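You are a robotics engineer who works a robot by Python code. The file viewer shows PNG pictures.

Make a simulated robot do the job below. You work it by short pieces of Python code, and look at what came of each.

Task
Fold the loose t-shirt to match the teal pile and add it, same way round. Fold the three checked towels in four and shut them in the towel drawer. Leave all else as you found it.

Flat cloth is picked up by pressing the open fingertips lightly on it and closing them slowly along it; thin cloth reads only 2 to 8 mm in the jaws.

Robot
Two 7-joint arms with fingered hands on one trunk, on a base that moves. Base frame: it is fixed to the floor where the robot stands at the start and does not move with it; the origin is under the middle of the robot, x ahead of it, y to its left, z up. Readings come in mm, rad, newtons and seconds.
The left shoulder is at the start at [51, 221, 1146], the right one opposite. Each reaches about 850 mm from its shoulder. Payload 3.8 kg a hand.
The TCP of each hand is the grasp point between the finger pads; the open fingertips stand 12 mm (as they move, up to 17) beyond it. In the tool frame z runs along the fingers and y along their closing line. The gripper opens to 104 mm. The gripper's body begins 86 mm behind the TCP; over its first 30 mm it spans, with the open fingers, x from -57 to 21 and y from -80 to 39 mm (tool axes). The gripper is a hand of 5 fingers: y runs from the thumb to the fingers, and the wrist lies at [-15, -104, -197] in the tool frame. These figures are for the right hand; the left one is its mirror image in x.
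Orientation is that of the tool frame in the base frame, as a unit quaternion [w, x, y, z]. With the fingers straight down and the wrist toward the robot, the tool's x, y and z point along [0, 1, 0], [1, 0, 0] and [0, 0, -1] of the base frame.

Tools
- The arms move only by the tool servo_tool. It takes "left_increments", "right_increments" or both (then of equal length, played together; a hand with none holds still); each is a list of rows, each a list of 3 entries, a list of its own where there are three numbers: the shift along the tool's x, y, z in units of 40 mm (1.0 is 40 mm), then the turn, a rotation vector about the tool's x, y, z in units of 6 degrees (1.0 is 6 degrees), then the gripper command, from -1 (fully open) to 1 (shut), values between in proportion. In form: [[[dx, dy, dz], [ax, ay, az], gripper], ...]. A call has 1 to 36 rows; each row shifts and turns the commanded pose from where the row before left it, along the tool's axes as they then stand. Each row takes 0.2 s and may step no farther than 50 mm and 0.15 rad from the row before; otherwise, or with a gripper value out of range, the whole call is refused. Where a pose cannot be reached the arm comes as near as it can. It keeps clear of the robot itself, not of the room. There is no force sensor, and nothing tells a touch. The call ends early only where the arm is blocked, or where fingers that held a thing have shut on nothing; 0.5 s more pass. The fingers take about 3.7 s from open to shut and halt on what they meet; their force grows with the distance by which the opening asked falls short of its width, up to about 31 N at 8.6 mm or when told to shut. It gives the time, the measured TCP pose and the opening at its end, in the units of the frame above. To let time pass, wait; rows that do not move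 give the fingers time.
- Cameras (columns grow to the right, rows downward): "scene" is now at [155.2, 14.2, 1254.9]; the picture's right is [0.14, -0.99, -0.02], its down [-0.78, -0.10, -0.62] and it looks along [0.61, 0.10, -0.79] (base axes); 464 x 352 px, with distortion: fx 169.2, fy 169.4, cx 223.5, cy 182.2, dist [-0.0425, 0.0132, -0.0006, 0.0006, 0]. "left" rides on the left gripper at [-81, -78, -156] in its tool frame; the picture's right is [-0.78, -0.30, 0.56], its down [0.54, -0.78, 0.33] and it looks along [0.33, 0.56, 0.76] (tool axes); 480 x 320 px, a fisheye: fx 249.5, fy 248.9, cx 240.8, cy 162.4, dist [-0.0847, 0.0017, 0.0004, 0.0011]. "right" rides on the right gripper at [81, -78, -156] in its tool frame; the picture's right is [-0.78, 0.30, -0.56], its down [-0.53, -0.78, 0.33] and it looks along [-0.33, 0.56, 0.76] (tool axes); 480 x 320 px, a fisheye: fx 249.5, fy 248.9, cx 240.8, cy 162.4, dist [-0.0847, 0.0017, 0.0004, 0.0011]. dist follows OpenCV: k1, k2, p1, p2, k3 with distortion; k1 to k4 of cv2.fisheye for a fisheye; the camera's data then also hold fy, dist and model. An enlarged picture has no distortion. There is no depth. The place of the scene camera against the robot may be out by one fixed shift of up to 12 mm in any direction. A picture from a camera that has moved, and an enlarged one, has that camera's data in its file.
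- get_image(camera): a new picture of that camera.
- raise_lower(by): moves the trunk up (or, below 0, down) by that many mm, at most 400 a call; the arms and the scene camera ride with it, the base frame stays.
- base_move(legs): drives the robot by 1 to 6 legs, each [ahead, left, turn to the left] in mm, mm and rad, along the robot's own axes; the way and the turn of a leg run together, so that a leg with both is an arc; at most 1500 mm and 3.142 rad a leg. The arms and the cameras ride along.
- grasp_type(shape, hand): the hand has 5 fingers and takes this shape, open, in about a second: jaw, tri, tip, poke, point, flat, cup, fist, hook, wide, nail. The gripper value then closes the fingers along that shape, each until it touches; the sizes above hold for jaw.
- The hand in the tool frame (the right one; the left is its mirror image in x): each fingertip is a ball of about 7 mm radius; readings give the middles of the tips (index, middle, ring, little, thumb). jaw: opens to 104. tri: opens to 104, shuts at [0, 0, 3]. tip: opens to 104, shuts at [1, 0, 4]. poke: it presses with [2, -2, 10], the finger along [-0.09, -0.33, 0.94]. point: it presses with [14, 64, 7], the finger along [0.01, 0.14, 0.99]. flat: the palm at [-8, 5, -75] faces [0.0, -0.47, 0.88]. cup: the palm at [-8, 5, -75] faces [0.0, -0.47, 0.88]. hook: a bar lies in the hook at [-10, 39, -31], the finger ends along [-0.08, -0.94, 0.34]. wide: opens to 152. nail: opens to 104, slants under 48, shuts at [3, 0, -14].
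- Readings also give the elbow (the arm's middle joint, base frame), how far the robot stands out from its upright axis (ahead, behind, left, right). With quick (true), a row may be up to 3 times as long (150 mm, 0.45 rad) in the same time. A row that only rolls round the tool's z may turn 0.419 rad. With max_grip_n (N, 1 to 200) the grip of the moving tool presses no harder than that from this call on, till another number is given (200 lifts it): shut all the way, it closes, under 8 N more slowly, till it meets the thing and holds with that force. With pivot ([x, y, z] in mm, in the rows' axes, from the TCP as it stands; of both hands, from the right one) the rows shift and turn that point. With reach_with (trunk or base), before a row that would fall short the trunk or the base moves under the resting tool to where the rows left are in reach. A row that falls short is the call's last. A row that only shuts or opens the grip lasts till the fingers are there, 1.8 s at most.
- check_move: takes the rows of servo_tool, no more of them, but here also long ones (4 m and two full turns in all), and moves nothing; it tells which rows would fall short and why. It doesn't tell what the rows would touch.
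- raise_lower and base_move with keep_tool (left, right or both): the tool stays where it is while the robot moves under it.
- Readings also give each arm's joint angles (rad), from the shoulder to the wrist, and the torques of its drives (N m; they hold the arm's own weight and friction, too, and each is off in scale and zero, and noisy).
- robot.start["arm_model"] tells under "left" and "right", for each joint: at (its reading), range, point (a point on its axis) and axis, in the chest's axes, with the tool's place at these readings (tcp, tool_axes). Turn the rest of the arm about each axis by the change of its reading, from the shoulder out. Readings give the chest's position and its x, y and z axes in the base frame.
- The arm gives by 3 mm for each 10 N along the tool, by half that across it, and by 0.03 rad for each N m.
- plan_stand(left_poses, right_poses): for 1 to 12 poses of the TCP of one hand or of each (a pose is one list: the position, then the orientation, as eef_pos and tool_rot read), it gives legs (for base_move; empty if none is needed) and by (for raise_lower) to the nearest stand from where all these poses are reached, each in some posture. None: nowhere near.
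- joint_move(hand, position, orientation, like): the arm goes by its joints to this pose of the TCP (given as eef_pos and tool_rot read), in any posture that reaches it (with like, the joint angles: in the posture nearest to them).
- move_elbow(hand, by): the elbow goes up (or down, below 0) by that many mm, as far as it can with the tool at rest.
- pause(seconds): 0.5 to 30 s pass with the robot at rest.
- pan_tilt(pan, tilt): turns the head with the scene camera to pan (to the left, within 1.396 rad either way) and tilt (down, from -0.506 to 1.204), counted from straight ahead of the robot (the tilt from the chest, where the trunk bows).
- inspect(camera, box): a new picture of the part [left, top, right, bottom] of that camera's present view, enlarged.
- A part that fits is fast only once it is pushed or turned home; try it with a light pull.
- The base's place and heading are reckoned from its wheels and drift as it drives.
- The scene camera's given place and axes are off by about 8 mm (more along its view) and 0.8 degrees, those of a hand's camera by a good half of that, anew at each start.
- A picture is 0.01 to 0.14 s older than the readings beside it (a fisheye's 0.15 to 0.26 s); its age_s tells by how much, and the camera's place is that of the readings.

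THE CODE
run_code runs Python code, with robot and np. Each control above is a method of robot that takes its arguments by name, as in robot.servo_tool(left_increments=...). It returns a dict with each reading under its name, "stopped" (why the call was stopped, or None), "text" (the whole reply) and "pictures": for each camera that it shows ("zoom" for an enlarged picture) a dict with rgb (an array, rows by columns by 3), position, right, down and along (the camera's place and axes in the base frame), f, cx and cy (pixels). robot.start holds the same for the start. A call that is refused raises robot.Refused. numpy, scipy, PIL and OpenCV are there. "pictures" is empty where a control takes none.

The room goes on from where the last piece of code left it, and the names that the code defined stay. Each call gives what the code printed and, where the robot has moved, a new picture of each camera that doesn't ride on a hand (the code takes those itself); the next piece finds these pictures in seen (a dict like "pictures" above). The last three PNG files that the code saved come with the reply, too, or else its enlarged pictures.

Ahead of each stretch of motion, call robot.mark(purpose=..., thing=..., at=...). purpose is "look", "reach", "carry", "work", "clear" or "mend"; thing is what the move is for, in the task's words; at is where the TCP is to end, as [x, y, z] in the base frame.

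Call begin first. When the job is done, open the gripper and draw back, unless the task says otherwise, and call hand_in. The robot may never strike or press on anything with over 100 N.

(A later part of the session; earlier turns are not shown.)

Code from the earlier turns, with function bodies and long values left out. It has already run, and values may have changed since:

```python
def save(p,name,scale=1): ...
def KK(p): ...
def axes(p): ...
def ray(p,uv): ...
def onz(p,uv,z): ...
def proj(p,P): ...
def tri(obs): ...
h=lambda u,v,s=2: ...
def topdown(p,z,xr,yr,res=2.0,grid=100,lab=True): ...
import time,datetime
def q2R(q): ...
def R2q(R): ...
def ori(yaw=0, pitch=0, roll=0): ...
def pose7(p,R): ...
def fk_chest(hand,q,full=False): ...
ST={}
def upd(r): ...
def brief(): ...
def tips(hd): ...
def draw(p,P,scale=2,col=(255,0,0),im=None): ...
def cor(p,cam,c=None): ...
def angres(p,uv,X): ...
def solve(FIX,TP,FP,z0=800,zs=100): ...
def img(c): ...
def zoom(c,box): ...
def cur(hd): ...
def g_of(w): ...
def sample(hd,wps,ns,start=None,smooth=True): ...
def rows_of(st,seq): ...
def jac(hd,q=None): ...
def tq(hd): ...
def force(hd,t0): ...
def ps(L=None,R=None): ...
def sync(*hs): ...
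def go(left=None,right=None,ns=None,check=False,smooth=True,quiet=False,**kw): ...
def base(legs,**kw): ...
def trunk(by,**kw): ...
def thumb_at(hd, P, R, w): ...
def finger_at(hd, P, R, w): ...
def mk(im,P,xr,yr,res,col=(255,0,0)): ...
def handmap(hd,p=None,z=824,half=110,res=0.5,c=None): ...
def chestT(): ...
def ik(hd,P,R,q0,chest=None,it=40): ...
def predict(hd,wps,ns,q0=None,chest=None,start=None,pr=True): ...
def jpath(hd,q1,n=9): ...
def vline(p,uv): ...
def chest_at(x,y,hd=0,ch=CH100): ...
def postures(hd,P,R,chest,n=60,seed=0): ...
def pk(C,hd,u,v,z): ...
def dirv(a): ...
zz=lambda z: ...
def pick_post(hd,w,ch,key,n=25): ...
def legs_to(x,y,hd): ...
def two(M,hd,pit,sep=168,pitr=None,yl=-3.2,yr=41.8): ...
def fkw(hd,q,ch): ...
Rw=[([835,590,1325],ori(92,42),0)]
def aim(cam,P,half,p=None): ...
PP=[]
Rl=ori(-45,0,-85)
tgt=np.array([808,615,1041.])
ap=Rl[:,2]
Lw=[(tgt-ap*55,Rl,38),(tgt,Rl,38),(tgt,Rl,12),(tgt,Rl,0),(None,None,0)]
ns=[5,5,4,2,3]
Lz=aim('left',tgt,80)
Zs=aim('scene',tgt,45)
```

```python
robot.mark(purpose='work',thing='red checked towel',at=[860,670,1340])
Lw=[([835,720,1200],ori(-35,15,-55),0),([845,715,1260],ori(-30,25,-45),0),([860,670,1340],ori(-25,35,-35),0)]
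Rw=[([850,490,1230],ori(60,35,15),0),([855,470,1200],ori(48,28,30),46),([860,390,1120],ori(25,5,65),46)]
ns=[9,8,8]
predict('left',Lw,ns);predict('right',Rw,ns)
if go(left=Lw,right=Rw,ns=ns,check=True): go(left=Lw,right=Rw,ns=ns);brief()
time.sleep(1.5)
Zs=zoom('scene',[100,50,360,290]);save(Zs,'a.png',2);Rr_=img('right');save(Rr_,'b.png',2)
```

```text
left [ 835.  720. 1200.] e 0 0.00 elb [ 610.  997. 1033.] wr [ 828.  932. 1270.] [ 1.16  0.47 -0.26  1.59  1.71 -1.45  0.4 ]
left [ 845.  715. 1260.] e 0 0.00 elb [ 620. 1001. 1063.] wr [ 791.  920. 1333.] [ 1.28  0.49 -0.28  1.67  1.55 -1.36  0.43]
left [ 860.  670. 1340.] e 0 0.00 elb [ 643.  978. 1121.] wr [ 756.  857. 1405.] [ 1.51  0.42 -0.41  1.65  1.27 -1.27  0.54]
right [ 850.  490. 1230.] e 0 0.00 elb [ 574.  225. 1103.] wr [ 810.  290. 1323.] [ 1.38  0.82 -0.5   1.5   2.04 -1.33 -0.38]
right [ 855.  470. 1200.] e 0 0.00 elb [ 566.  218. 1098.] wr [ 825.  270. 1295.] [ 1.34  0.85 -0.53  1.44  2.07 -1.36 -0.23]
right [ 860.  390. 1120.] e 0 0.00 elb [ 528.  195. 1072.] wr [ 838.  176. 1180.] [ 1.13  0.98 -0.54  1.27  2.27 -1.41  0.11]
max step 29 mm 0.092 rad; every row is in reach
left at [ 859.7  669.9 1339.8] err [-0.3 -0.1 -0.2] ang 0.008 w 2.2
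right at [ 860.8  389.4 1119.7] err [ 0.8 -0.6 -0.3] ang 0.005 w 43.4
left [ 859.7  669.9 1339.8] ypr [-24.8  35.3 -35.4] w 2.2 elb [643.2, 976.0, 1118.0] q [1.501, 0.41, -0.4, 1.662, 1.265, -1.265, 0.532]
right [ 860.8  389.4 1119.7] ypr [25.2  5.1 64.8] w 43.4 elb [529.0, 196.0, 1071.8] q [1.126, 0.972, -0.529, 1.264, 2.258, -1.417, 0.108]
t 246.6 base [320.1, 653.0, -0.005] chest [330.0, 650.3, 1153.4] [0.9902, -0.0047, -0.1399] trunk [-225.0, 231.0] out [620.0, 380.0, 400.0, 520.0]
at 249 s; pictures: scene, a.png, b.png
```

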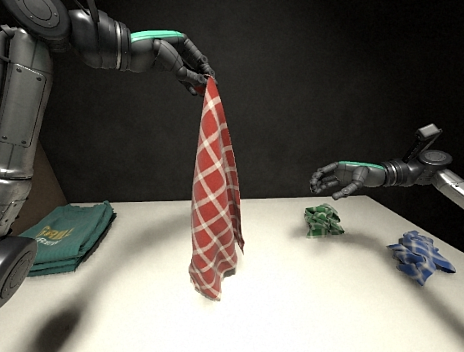

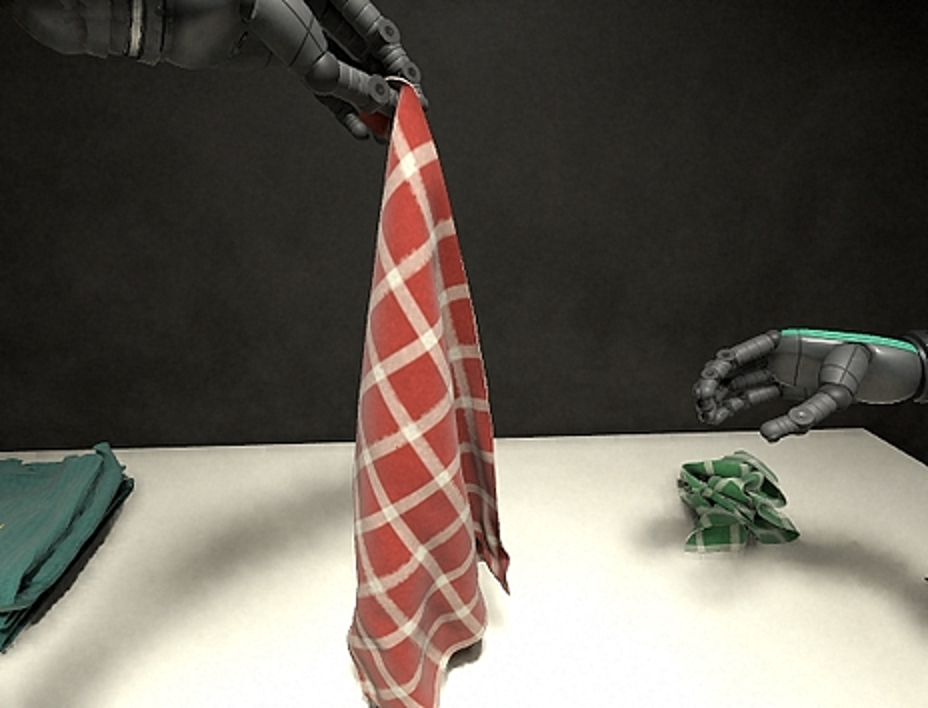

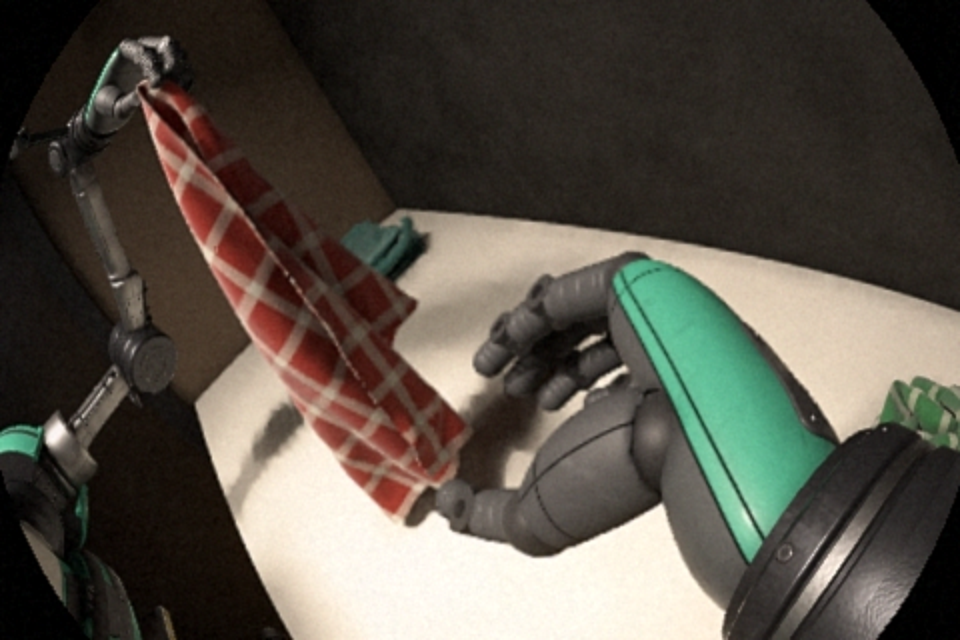

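```python
Rz=zoom('right',[150,130,260,275]);Zs2=zoom('scene',[175,205,275,310]);save(Rz,'b.png',1.8);save(Zs2,'a.png',2)
print(tri([(Zs,h(508,592)),(Rr_,h(435,485))]))
```

```text
(array([839.925, 580.452, 927.168]), [4.7, 4.7])
at 250 s; pictures: b.png, a.png
```

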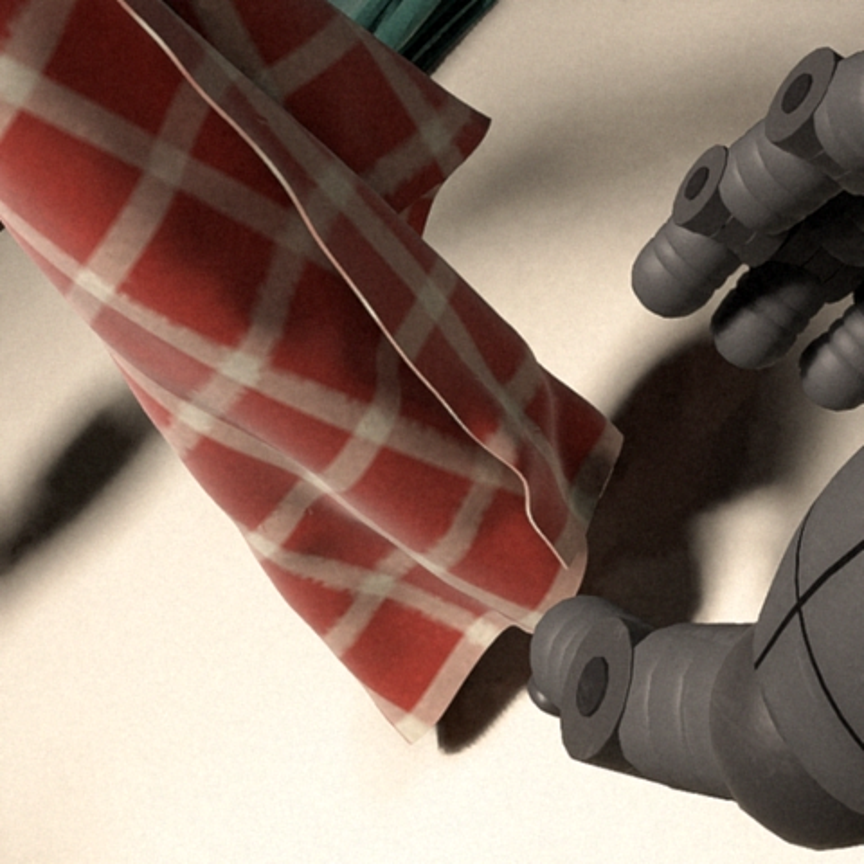

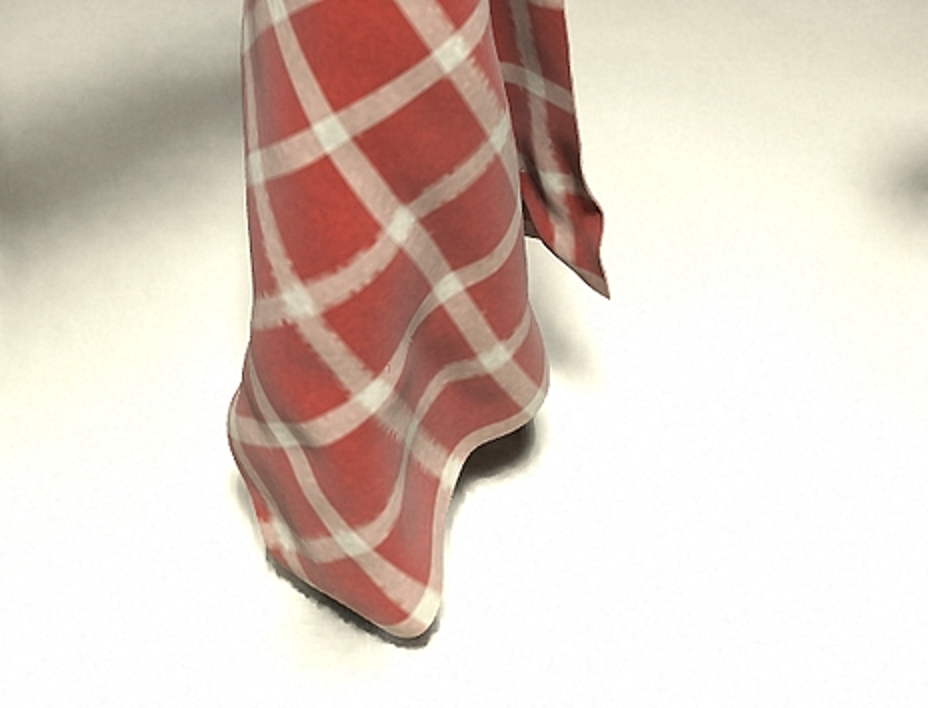

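```python
for a,b in (((568,567),(609,297)),((522,478),(603,210)),((392,338),(572,105)),((623,437),(538,238)),((583,520),(568,258)),((515,405),(552,185)),((410,742),(425,635))):
    P,e=tri([(Rz,h(*a,1.8)),(Zs2,h(*b))]);print(P.round(),e)
```

```text
[857. 576. 925.] [1.0, 1.0]
[866. 579. 966.] [0.3, 0.3]
[ 865.  597. 1027.] [3.2, 3.2]
[904. 604. 917.] [3.6, 3.6]
[875. 590. 925.] [3.0, 3.0]
[881. 601. 969.] [2.6, 2.6]
[769. 660. 838.] [3.3, 3.3]
at 250 s; pictures: none, as the robot has not moved
```

```python
Rr=ori(-25,0,78)
Lw=[([860,670,1375],ori(5,38,-30),0)];Rw=[(np.array([905,590,975.])-Rr[:,2]*95,Rr,38)];ns=[12]
predict('left',Lw,ns);predict('right',Rw,ns)
robot.mark(purpose='reach',thing='red checked towel',at=[910,600,975])
if go(left=Lw,right=Rw,ns=ns,check=True): go(left=Lw,right=Rw,ns=ns)
time.sleep(1.5)
Rz=aim('right',[900,595,990],80);Zs=aim('scene',[900,595,990],45);save(Rz,'c.png',1.6);save(Zs,'a.png',2)
```

```text
left [ 860.  670. 1375.] e 0 0.00 elb [ 646.  966. 1179.] wr [ 668.  765. 1439.] [ 1.74  0.4  -0.65  1.81  0.69 -1.52  1.06]
right [866. 506. 995.] e 0 0.00 elb [ 470.  154. 1135.] wr [ 688.  372. 1021.] [ 1.7   1.31 -1.96  2.15  2.56  0.42  0.33]
max step 14 mm 0.075 rad; every row is in reach
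left at [ 859.2  670.6 1375.1] err [-0.8  0.6  0.1] ang 0.008 w 2.2
right at [866.3 504.1 994.2] err [ 0.6 -1.7 -0.6] ang 0.005 w 37.9
at 255 s; pictures: scene, c.png, a.png
```

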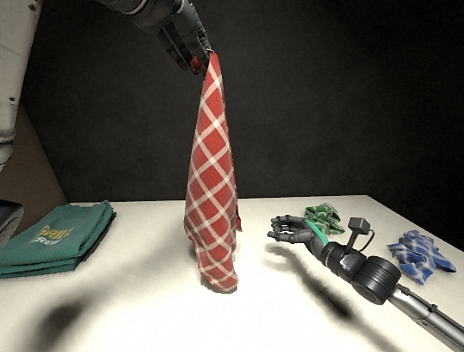

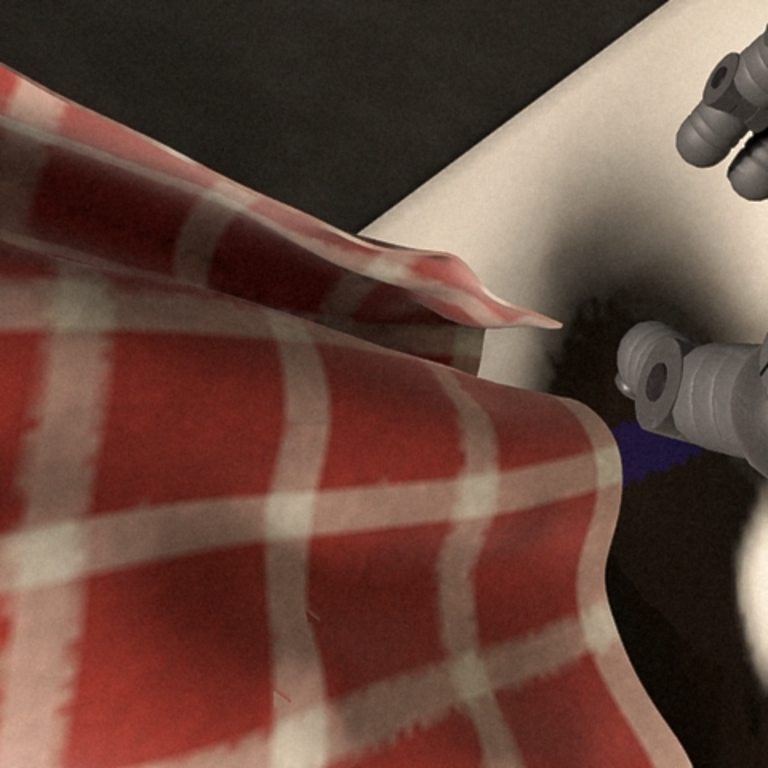

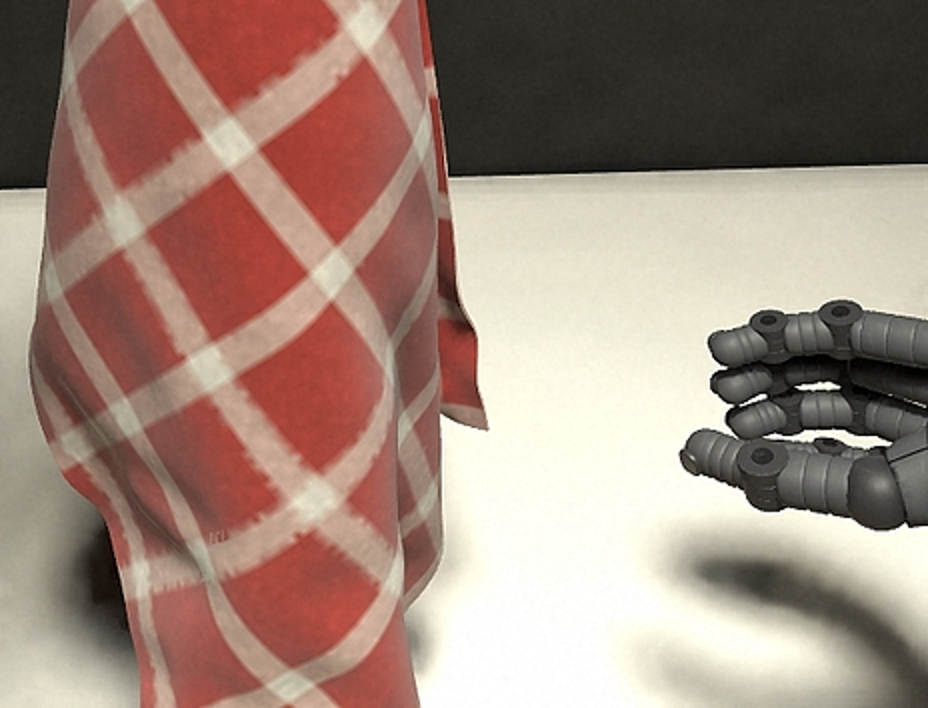

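```python
brief()
for a,b in (((562,326),(487,430)),((445,255),(475,330)),((512,324),(441,413)),((232,185),(448,205)),((620,465),(441,560))):
    P,e=tri([(Rz,h(*a,1.6)),(Zs,h(*b))]);print(P.round(),e)
```

```text
left [ 859.2  670.6 1375.1] ypr [  5.5  38.2 -30.4] w 2.2 elb [646.0, 967.9, 1180.1] q [1.749, 0.401, -0.654, 1.815, 0.695, -1.52, 1.075]
right [866.3 504.1 994.2] ypr [-25.3   0.1  77.8] w 37.9 elb [413.0, 197.0, 971.7] q [0.237, 0.948, -0.297, 2.152, 0.527, -0.403, 1.868]
t 253.1 base [320.1, 653.0, -0.005] chest [330.3, 650.6, 1152.0] [0.9899, -0.0048, -0.1415] trunk [-225.0, 231.0] out [590.0, 380.0, 390.0, 530.0]
[898. 586. 959.] [3.0, 3.0]
[ 903.  592. 1003.] [2.3, 2.3]
[904. 604. 964.] [3.9, 3.9]
[ 898.  605. 1061.] [1.8, 1.8]
[879. 605. 911.] [3.1, 3.1]
at 255 s; pictures: none, as the robot has not moved
```

```python
Rr=ori(-20,0,76);tgt=np.array([907,607,980.]);ap=Rr[:,2]
Rw=[(tgt-ap*50,Rr,30),(tgt,Rr,30),(tgt,Rr,12),(tgt,Rr,0),(None,None,0)];ns=[4,5,3,2,3]
if go(right=Rw,ns=ns,check=True): go(right=Rw,ns=ns);print(ST['right_fingertips']);brief()
Rz=aim('right',tgt,80);Zs=aim('scene',tgt,45);save(Rz,'c.png',1.6);save(Zs,'a.png',2)
```

```text
max step 17 mm 0.023 rad; every row is in reach
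right at [908.2 605.8 979.4] err [ 1.2 -1.2 -0.6] ang 0.005 w 0.0
[[7.9, 2.6, 3.8], [-12.7, 3.5, 4.5], [-27.1, -1.0, 1.0], [-42.0, 1.2, -12.5], [-2.1, -3.3, 3.8]]
left [ 859.4  670.4 1374.8] ypr [  5.3  38.3 -30.4] w 2.2 elb [646.0, 967.9, 1180.1] q [1.747, 0.403, -0.654, 1.815, 0.696, -1.518, 1.073]
right [908.2 605.8 979.4] ypr [-19.9   0.2  75.9] w 0.0 elb [488.9, 263.9, 936.0] q [0.56, 0.653, -0.586, 1.948, 0.49, -0.517, 1.721]
t 261.1 base [320.1, 653.0, -0.005] chest [330.4, 650.5, 1152.0] [0.9899, -0.0046, -0.1416] trunk [-225.0, 231.0] out [620.0, 380.0, 390.0, 460.0]
at 262 s; pictures: scene, c.png, a.png
```

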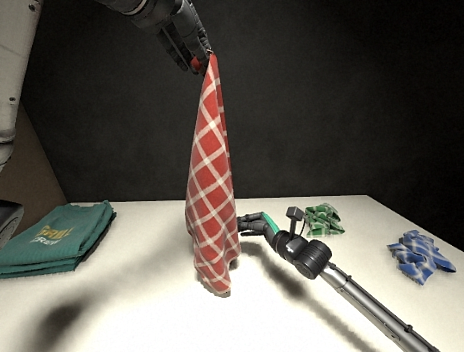

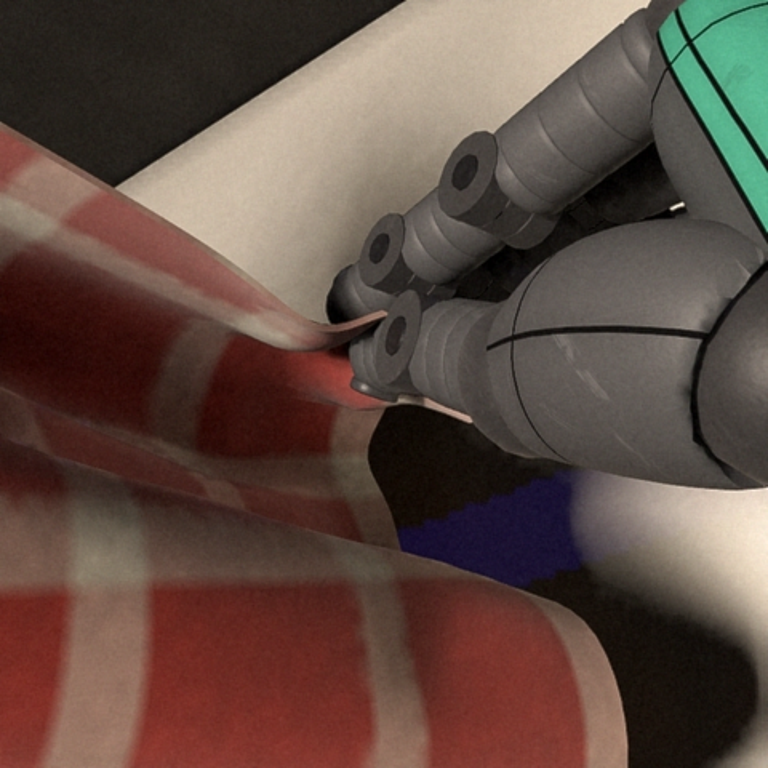

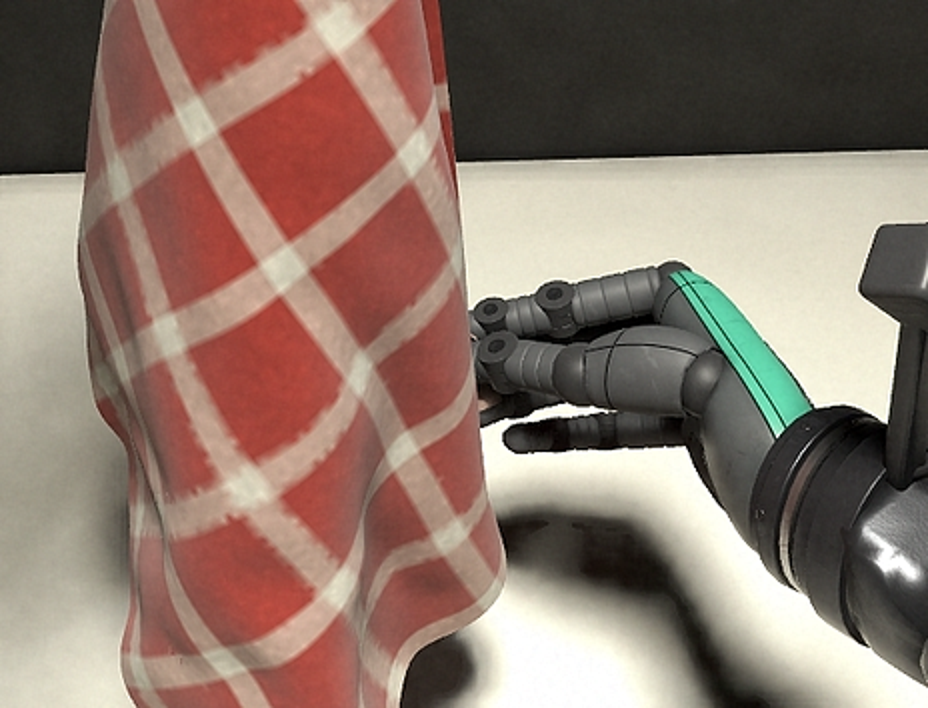

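```python
def pair(M,ang,sep,hd=0):
    a=np.radians(ang);d=dirv(hd+90)*np.cos(a)+zz(np.sin(a));M=np.array(M,float);return M+d*sep/2,M-d*sep/2
S_=[(pair([872,637,1185],58,390),ori(4,34,-28),ori(-12,8,58)),(pair([850,635,1195],30,390),ori(2,28,-24),ori(-5,16,38)),(pair([835,635,1200],0,400),ori(0,22,-20),ori(0,22,20))]
Lw=[(a[0][0],a[1],0) for a in S_];Rw=[(a[0][1],a[2],0) for a in S_];ns=[6,6,7]
predict('left',Lw,ns);predict('right',Rw,ns)
robot.mark(purpose='work',thing='red checked towel',at=Rw[-1][0].tolist())
if go(left=Lw,right=Rw,ns=ns,check=True): go(left=Lw,right=Rw,ns=ns);brief()
time.sleep(1.0)
Zs=zoom('scene',[90,80,380,320]);save(Zs,'a.png',2);save(np.hstack([img('left')['rgb'],img('right')['rgb']]),'c.png',1.5)
```

```text
left [ 872.  740. 1350.] e 0 0.00 elb [ 629. 1010. 1158.] wr [ 685.  833. 1431.] [ 1.66  0.55 -0.56  1.83  0.83 -1.52  0.95]
left [ 850.  804. 1292.] e 0 0.00 elb [ 596. 1058. 1124.] wr [ 673.  892. 1397.] [ 1.49  0.74 -0.44  1.97  0.99 -1.56  0.89]
left [ 835.  835. 1200.] e 0 0.00 elb [ 548. 1096. 1081.] wr [ 671.  917. 1328.] [ 1.21  0.92 -0.35  2.13  1.07 -1.5   0.86]
right [ 872.  534. 1020.] e 0 0.00 elb [ 474.  178. 1036.] wr [ 722.  386. 1096.] [ 0.75  1.09 -0.65  2.11  0.91 -0.59  1.44]
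right [ 850.  466. 1098.] e 0 0.00 elb [ 454.  152. 1103.] wr [ 698.  346. 1209.] [ 0.99  1.3  -0.59  2.16  1.24 -0.83  1.07]
right [ 835.  435. 1200.] e 0 0.00 elb [ 493.  164. 1125.] wr [ 671.  353. 1328.] [ 1.34  1.18 -0.55  2.1   1.26 -1.27  0.87]
max step 19 mm 0.062 rad; every row is in reach
left at [ 835.5  834.8 1199.6] err [ 0.5 -0.2 -0.4] ang 0.004 w 1.9
right at [ 835.1  434.9 1199.8] err [ 0.1 -0.1 -0.2] ang 0.006 w 0.0
left [ 835.5  834.8 1199.6] ypr [  0.2  22.2 -20.1] w 1.9 elb [547.0, 1096.0, 1080.0] q [1.199, 0.916, -0.344, 2.135, 1.061, -1.501, 0.867]
right [ 835.1  434.9 1199.8] ypr [ 0.2 22.2 20.1] w 0.0 elb [492.9, 165.0, 1123.1] q [1.321, 1.178, -0.532, 2.105, 1.253, -1.272, 0.862]
t 266.0 base [320.1, 653.0, -0.005] chest [330.3, 651.1, 1152.4] [0.99, -0.0047, -0.1407] trunk [-225.0, 231.0] out [550.0, 380.0, 530.0, 560.0]
at 268 s; pictures: scene, a.png, c.png
```

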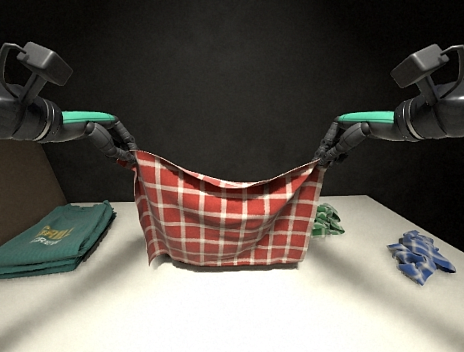

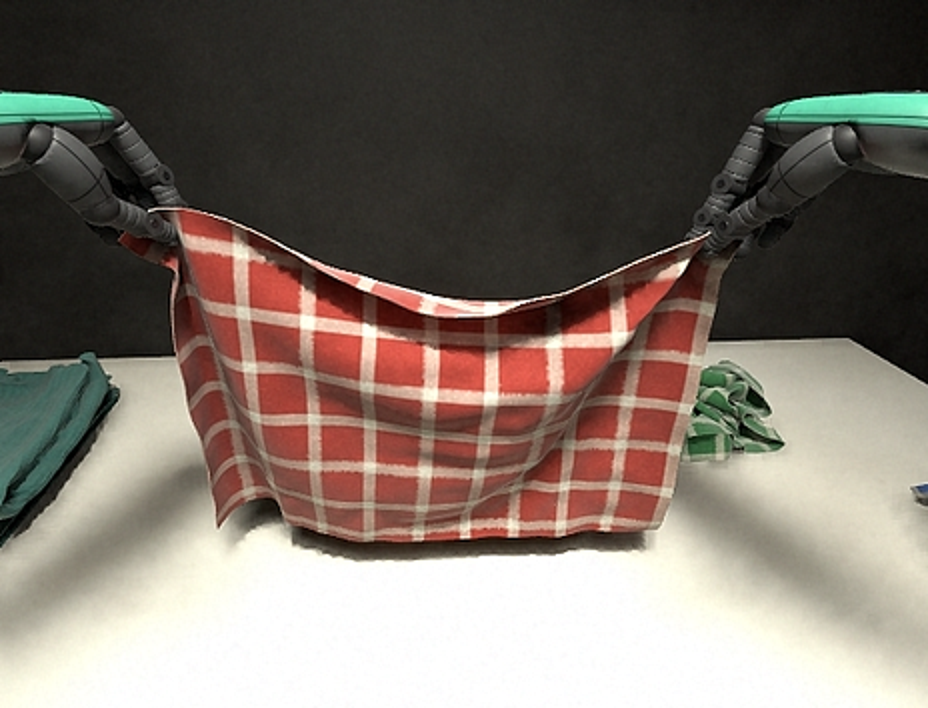

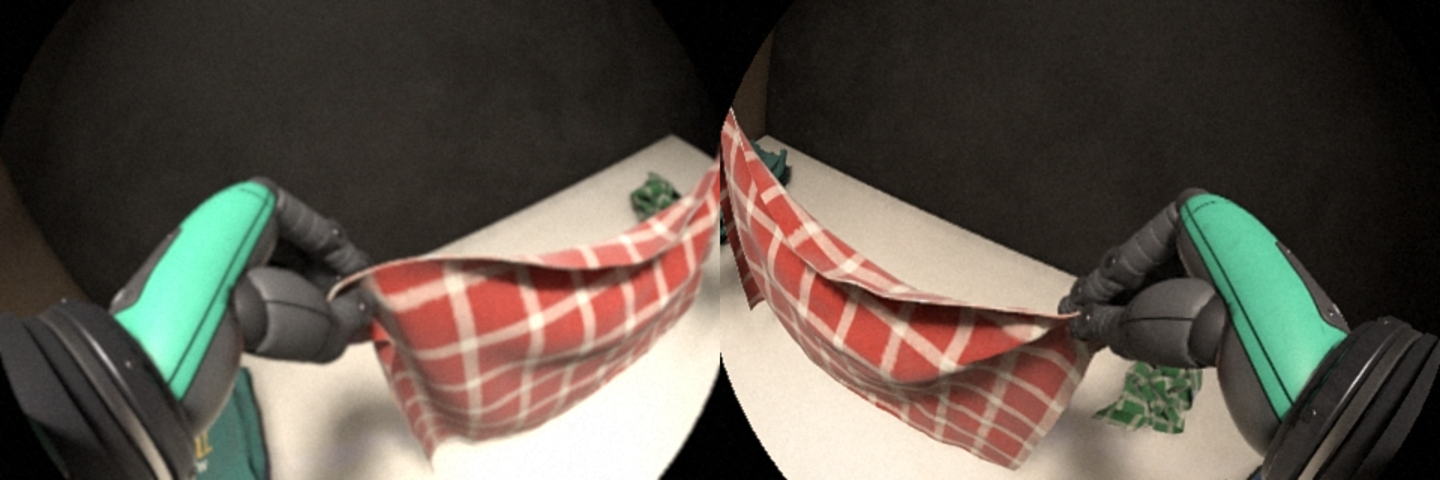

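```python
a=pair([835,635,1200],0,418)
go(left=[(a[0],ori(0,20,-15),0)],right=[(a[1],ori(0,20,15),0)],ns=[4])
time.sleep(1.0)
Zs=zoom('scene',[90,80,380,320]);Ll=img('left');Rr_=img('right');save(Zs,'a.png',2);save(np.hstack([Ll['rgb'],Rr_['rgb']]),'c.png',2)
```

```text
left at [ 834.7  843.5 1199.9] err [-0.3 -0.5 -0.1] ang 0.007 w 1.9
right at [ 835.4  425.4 1199.5] err [ 0.4 -0.6 -0.5] ang 0.002 w 0.0
at 271 s; pictures: scene, a.png, c.png
```

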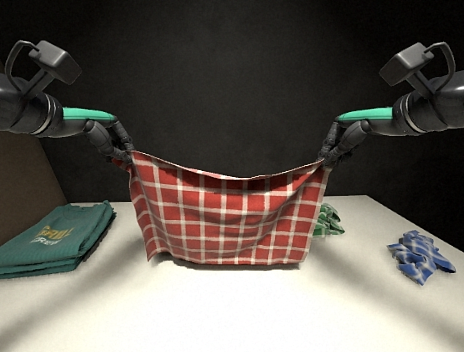

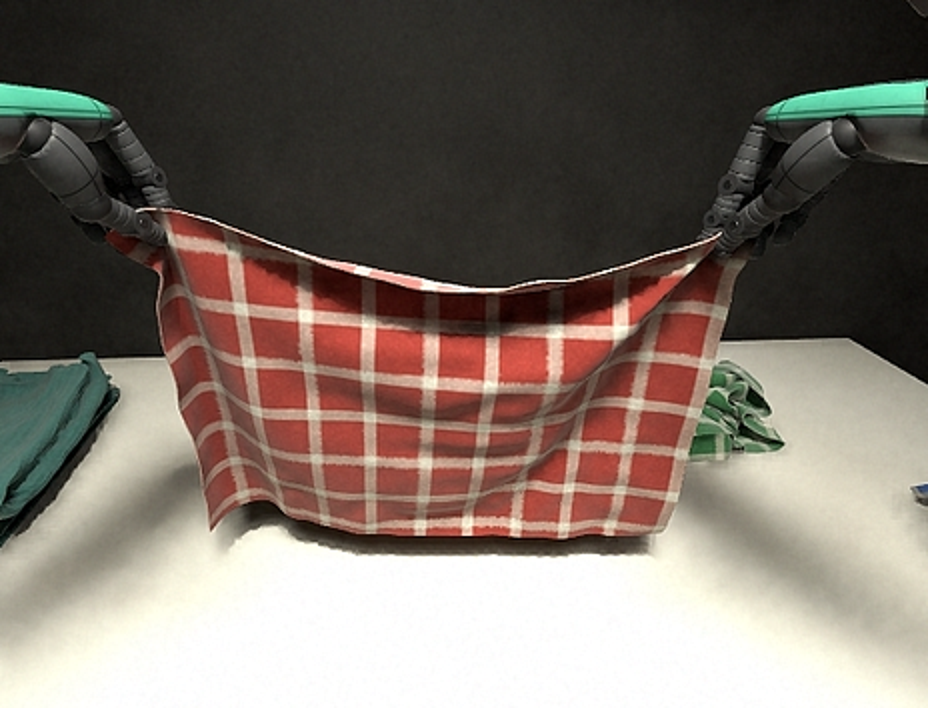

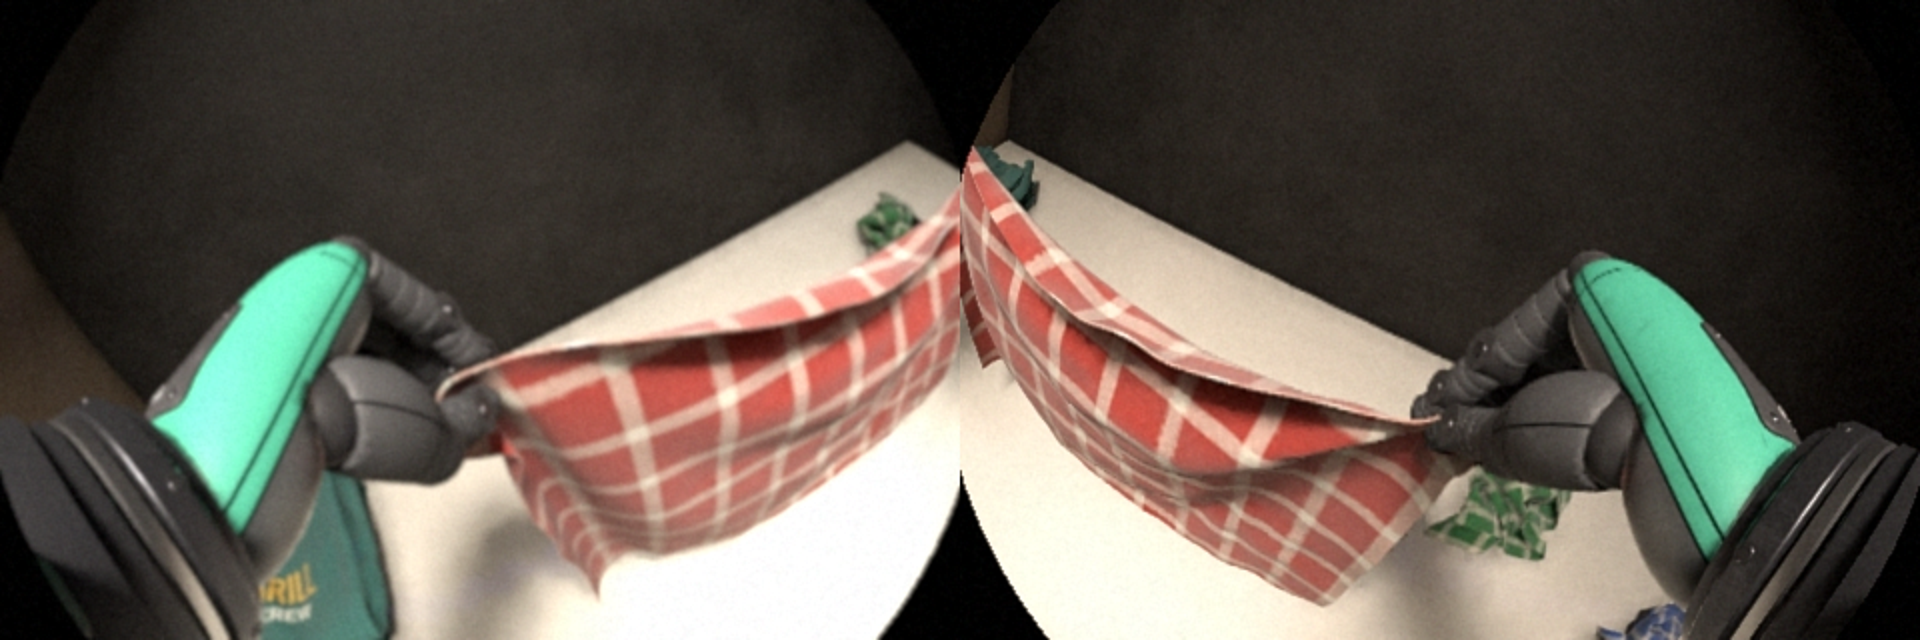

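```python
print(tri([(Zs,h(211,530)),(Ll,h(598,597))]),tri([(Zs,h(663,530)),(Rr_,h(365,605))]))
print('top mid',tri([(Zs,h(490,292)),(Ll,h(868,302))]))
a=pair([835,635,1200],0,433)
go(left=[(a[0],ori(0,16,-12),0)],right=[(a[1],ori(0,16,12),0)],ns=[4])
upd(robot.pan_tilt(pan=0.0,tilt=0.65))
Zs=zoom('scene',[70,20,400,270]);save(Zs,'a.png',2)
```

```text
(array([854.671, 870.157, 884.851]), [2.1, 2.1]) (array([849.937, 402.301, 877.827]), [2.1, 2.1])
top mid (array([ 848.986,  608.895, 1136.706]), [19.5, 19.5])
left at [ 834.9  851.4 1200.2] err [-0.1 -0.1  0.2] ang 0.003 w 1.7
right at [ 835.2  418.  1199.5] err [ 0.2 -0.5 -0.5] ang 0.003 w 0.0
at 274 s; pictures: scene, a.png
```

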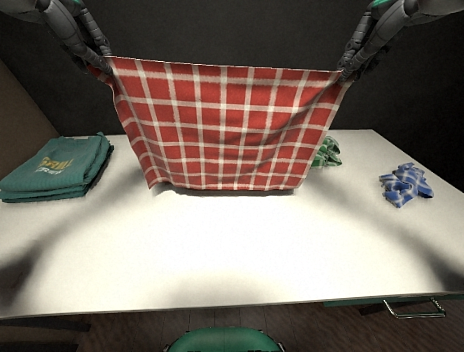

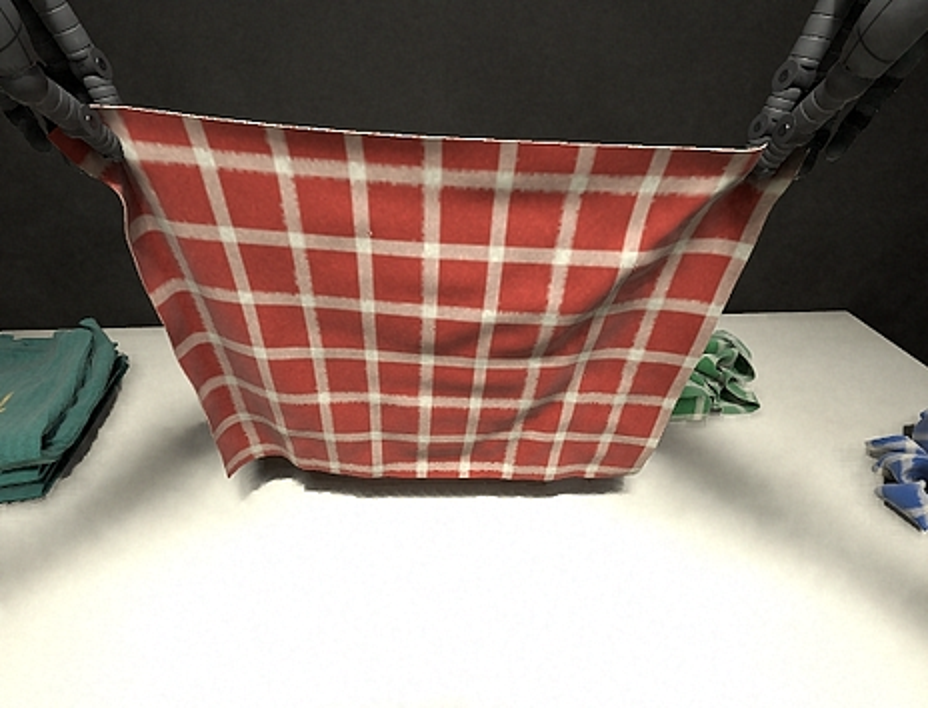

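```python
def both(x,z,pit,sep,yc=635,roll=12,w=0,yaw=0):
    a=pair([x,yc,z],0,sep);return (a[0],ori(-yaw,pit,-roll),w),(a[1],ori(yaw,pit,roll),w)
seq=[(745,1160,10,433,635,18),(765,1115,8,433,635,15),(850,1040,8,433),(945,965,10,433)]
Lw=[both(*a)[0] for a in seq];Rw=[both(*a)[1] for a in seq];ns=[8,5,7,7]
predict('left',Lw,ns);predict('right',Rw,ns)
robot.mark(purpose='work',thing='red checked towel',at=[767,418,850])
if go(left=Lw,right=Rw,ns=ns,check=True): go(left=Lw,right=Rw,ns=ns)
Zs=zoom('scene',[90,80,380,280]);save(Zs,'a.png',2);save(topdown(Zs,823,(650,1050),(330,950),0.7,50),'b.png')
```

```text
left [ 745.  852. 1160.] e 0 0.00 elb [ 504. 1124. 1081.] wr [ 610.  927. 1322.] [ 1.05  1.07 -0.15  2.33  1.32 -1.68  0.98]
left [ 765.  852. 1115.] e 0 0.00 elb [ 499. 1124. 1069.] wr [ 635.  917. 1285.] [ 0.96  1.07 -0.23  2.33  1.22 -1.63  0.95]
left [ 850.  852. 1040.] e 0 0.00 elb [ 519. 1101. 1039.] wr [ 720.  907. 1214.] [ 0.93  0.95 -0.45  2.11  0.94 -1.46  0.81]
left [945. 852. 965.] e 0 0.00 elb [ 546. 1063. 1011.] wr [ 809.  907. 1134.] [ 0.94  0.77 -0.59  1.77  0.77 -1.21  0.66]
right [ 745.  418. 1160.] e 0 0.00 elb [ 415.  140. 1152.] wr [ 610.  343. 1322.] [ 1.23  1.48 -0.44  2.29  1.56 -1.32  0.92]
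right [ 765.  418. 1115.] e 0 0.00 elb [ 428.  142. 1141.] wr [ 635.  353. 1285.] [ 1.17  1.43 -0.52  2.3   1.43 -1.3   0.92]
right [ 850.  418. 1040.] e 0 0.00 elb [ 485.  165. 1094.] wr [ 720.  363. 1213.] [ 1.11  1.19 -0.69  2.09  1.11 -1.25  0.84]
right [945. 418. 965.] e 0 0.00 elb [ 532.  204. 1055.] wr [ 809.  363. 1134.] [ 1.09  0.95 -0.81  1.74  0.93 -1.06  0.71]
max step 20 mm 0.019 rad; every row is in reach
left at [946.6 850.4 964.6] err [ 1.6 -1.1 -0.4] ang 0.008 w 1.7
right at [946.3 417.9 964.3] err [ 1.3 -0.6 -0.7] ang 0.004 w 0.0
at 280 s; pictures: scene, a.png, b.png
```

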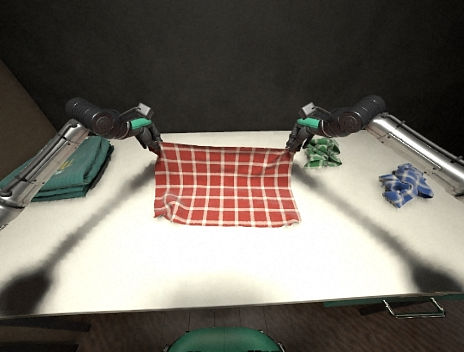

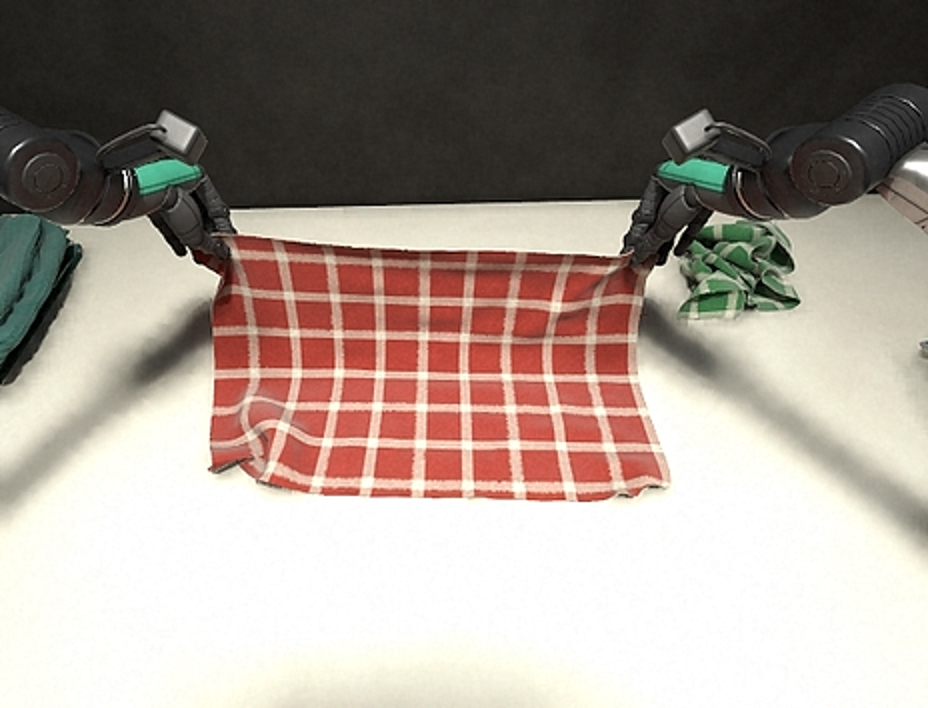

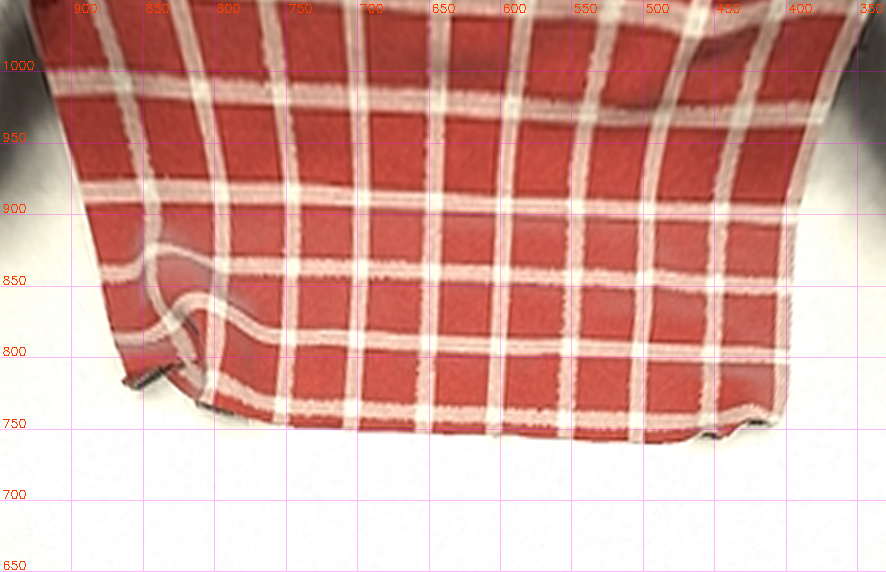

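```python
seq=[(975,975,10,433,620),(1020,985,10,433,600)]
Lw=[both(*a)[0] for a in seq];Rw=[both(*a)[1] for a in seq];ns=[3,4]
if go(left=Lw,right=Rw,ns=ns,check=True): go(left=Lw,right=Rw,ns=ns)
Zs=zoom('scene',[120,100,340,260]);save(Zs,'a.png',2);save(topdown(Zs,823,(700,1100),(330,950),0.7,50),'b.png')
```

```text
max step 13 mm 0.000 rad; every row is in reach
left at [1021.7  816.   984.9] err [ 1.7 -0.5 -0.1] ang 0.007 w 1.7
right at [1021.   383.   984.8] err [ 1.  -0.5 -0.2] ang 0.006 w 0.0
at 282 s; pictures: scene, a.png, b.png
```

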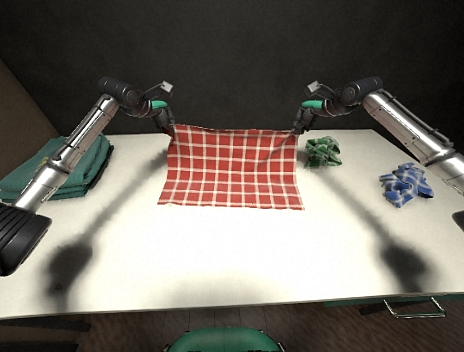

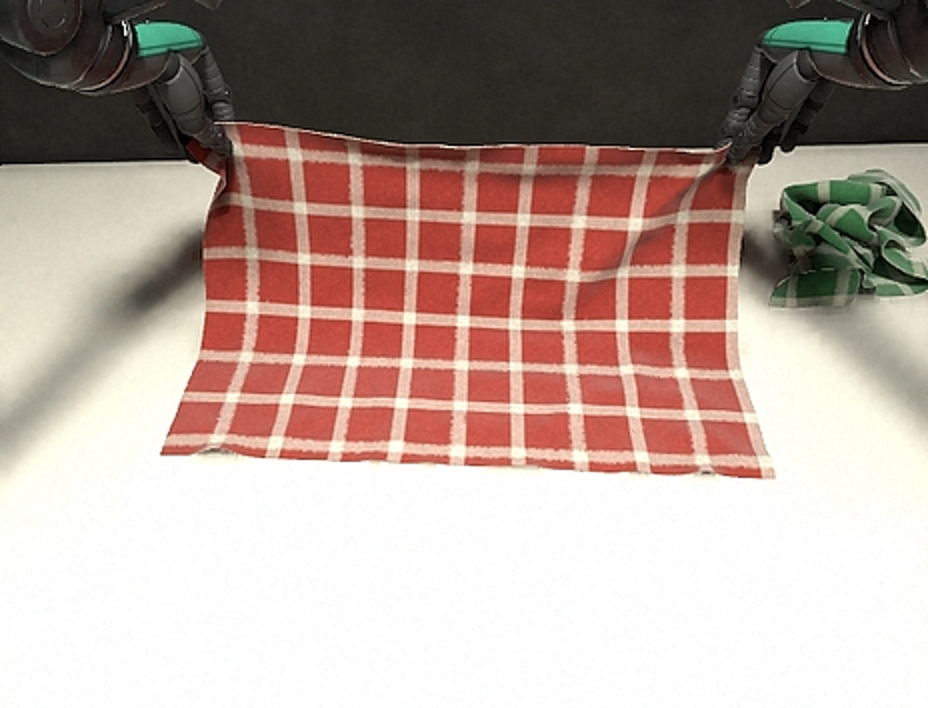

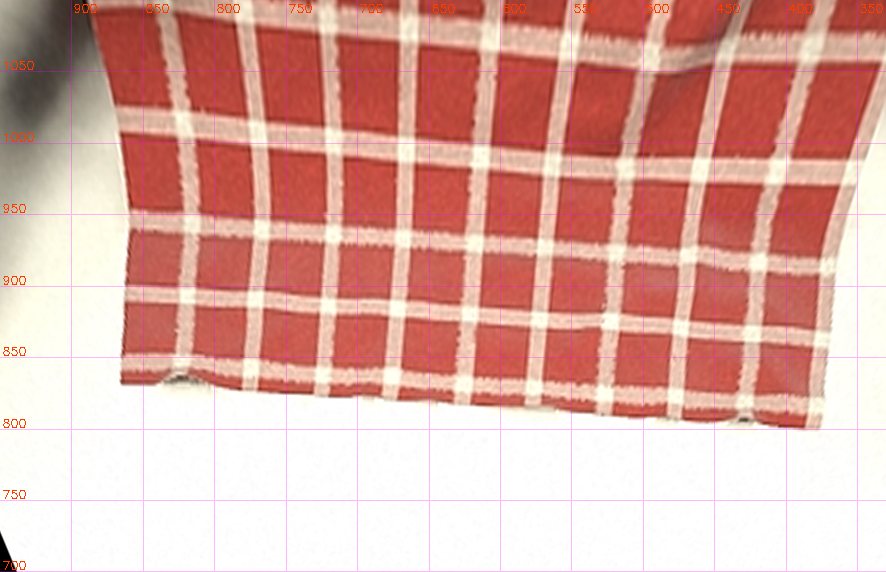

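```python
def foldback(cl,cr,gl,gr,half=171,zend=841):
    cl=np.array([*cl,0.]);cr=np.array([*cr,0.]);v=(cl-cr)/np.linalg.norm(cl-cr);u=np.array([v[1],-v[0],0]);yaw=np.degrees(np.arctan2(u[1],u[0]))
    out=[]
    for c,g,sg in((cl,gl,-1),(cr,gr,1)):
        o=c+sg*v*g[0];r=half-g[1]
        out.append([(o+u*(half+22)+zz(822+r-8),ori(yaw,10,sg*10),0),(o+u*(half-15)+zz(822+r-8),ori(yaw,15,sg*8),0),(o+u*(half-r*0.62)+zz(822+r*0.62),ori(yaw,24,sg*6),0),(o+u*(g[1]+2)+zz(zend),ori(yaw,30,sg*4),0)])
    return out[0],out[1],u,yaw
Lw,Rw,u,yaw=foldback((832,865),(800,377),(35,28),(21,22));ns=[4,4,6,7]
predict('left',Lw,ns);predict('right',Rw,ns)
if go(left=Lw,right=Rw,ns=ns,check=True): go(left=Lw,right=Rw,ns=ns)
Zs=zoom('scene',[120,110,340,250]);save(Zs,'a.png',2);save(topdown(Zs,825,(700,1100),(330,950),0.7,50),'b.png');save(np.hstack([img('left')['rgb'],img('right')['rgb']]),'c.png',1.5)
```

```text
left [1022.  817.  957.] e 0 0.00 elb [ 603. 1000. 1023.] wr [ 890.  875. 1128.] [ 1.14  0.52 -0.68  1.36  0.73 -1.13  0.47]
left [985. 820. 957.] e 0 0.00 elb [ 572. 1031. 1005.] wr [ 838.  872. 1117.] [ 1.    0.64 -0.67  1.63  0.64 -1.12  0.6 ]
left [912. 825. 911.] e 0 0.00 elb [ 492. 1077.  977.] wr [ 740.  872. 1046.] [ 0.64  0.84 -0.62  2.01  0.34 -0.96  0.85]
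left [860. 828. 841.] e 0 0.00 elb [ 426. 1086.  954.] wr [674. 869. 958.] [ 0.29  0.88 -0.58  2.12 -0.1  -0.8   1.08]
right [994. 385. 963.] e 0 0.00 elb [ 558.  224. 1059.] wr [ 855.  345. 1134.] [ 1.19  0.85 -0.85  1.5   0.9  -1.05  0.63]
right [957. 388. 963.] e 0 0.00 elb [ 523.  197. 1057.] wr [ 804.  355. 1123.] [ 1.08  0.99 -0.84  1.76  0.78 -1.01  0.79]
right [880. 393. 914.] e 0 0.00 elb [ 449.  160. 1065.] wr [ 703.  369. 1050.] [ 0.76  1.24 -0.83  2.13  0.34 -0.86  1.22]
right [825. 396. 841.] e 0 0.00 elb [ 416.  155. 1056.] wr [636. 380. 958.] [ 0.45  1.29 -0.88  2.22 -0.25 -0.85  1.63]
max step 17 mm 0.027 rad; every row is in reach
left at [861.9 827.8 840.5] err [ 2.3 -0.3 -0.5] ang 0.004 w 1.4
right at [827.1 395.6 840.3] err [ 1.8 -0.8 -0.7] ang 0.004 w 0.0
at 287 s; pictures: scene, a.png, b.png, c.png
```

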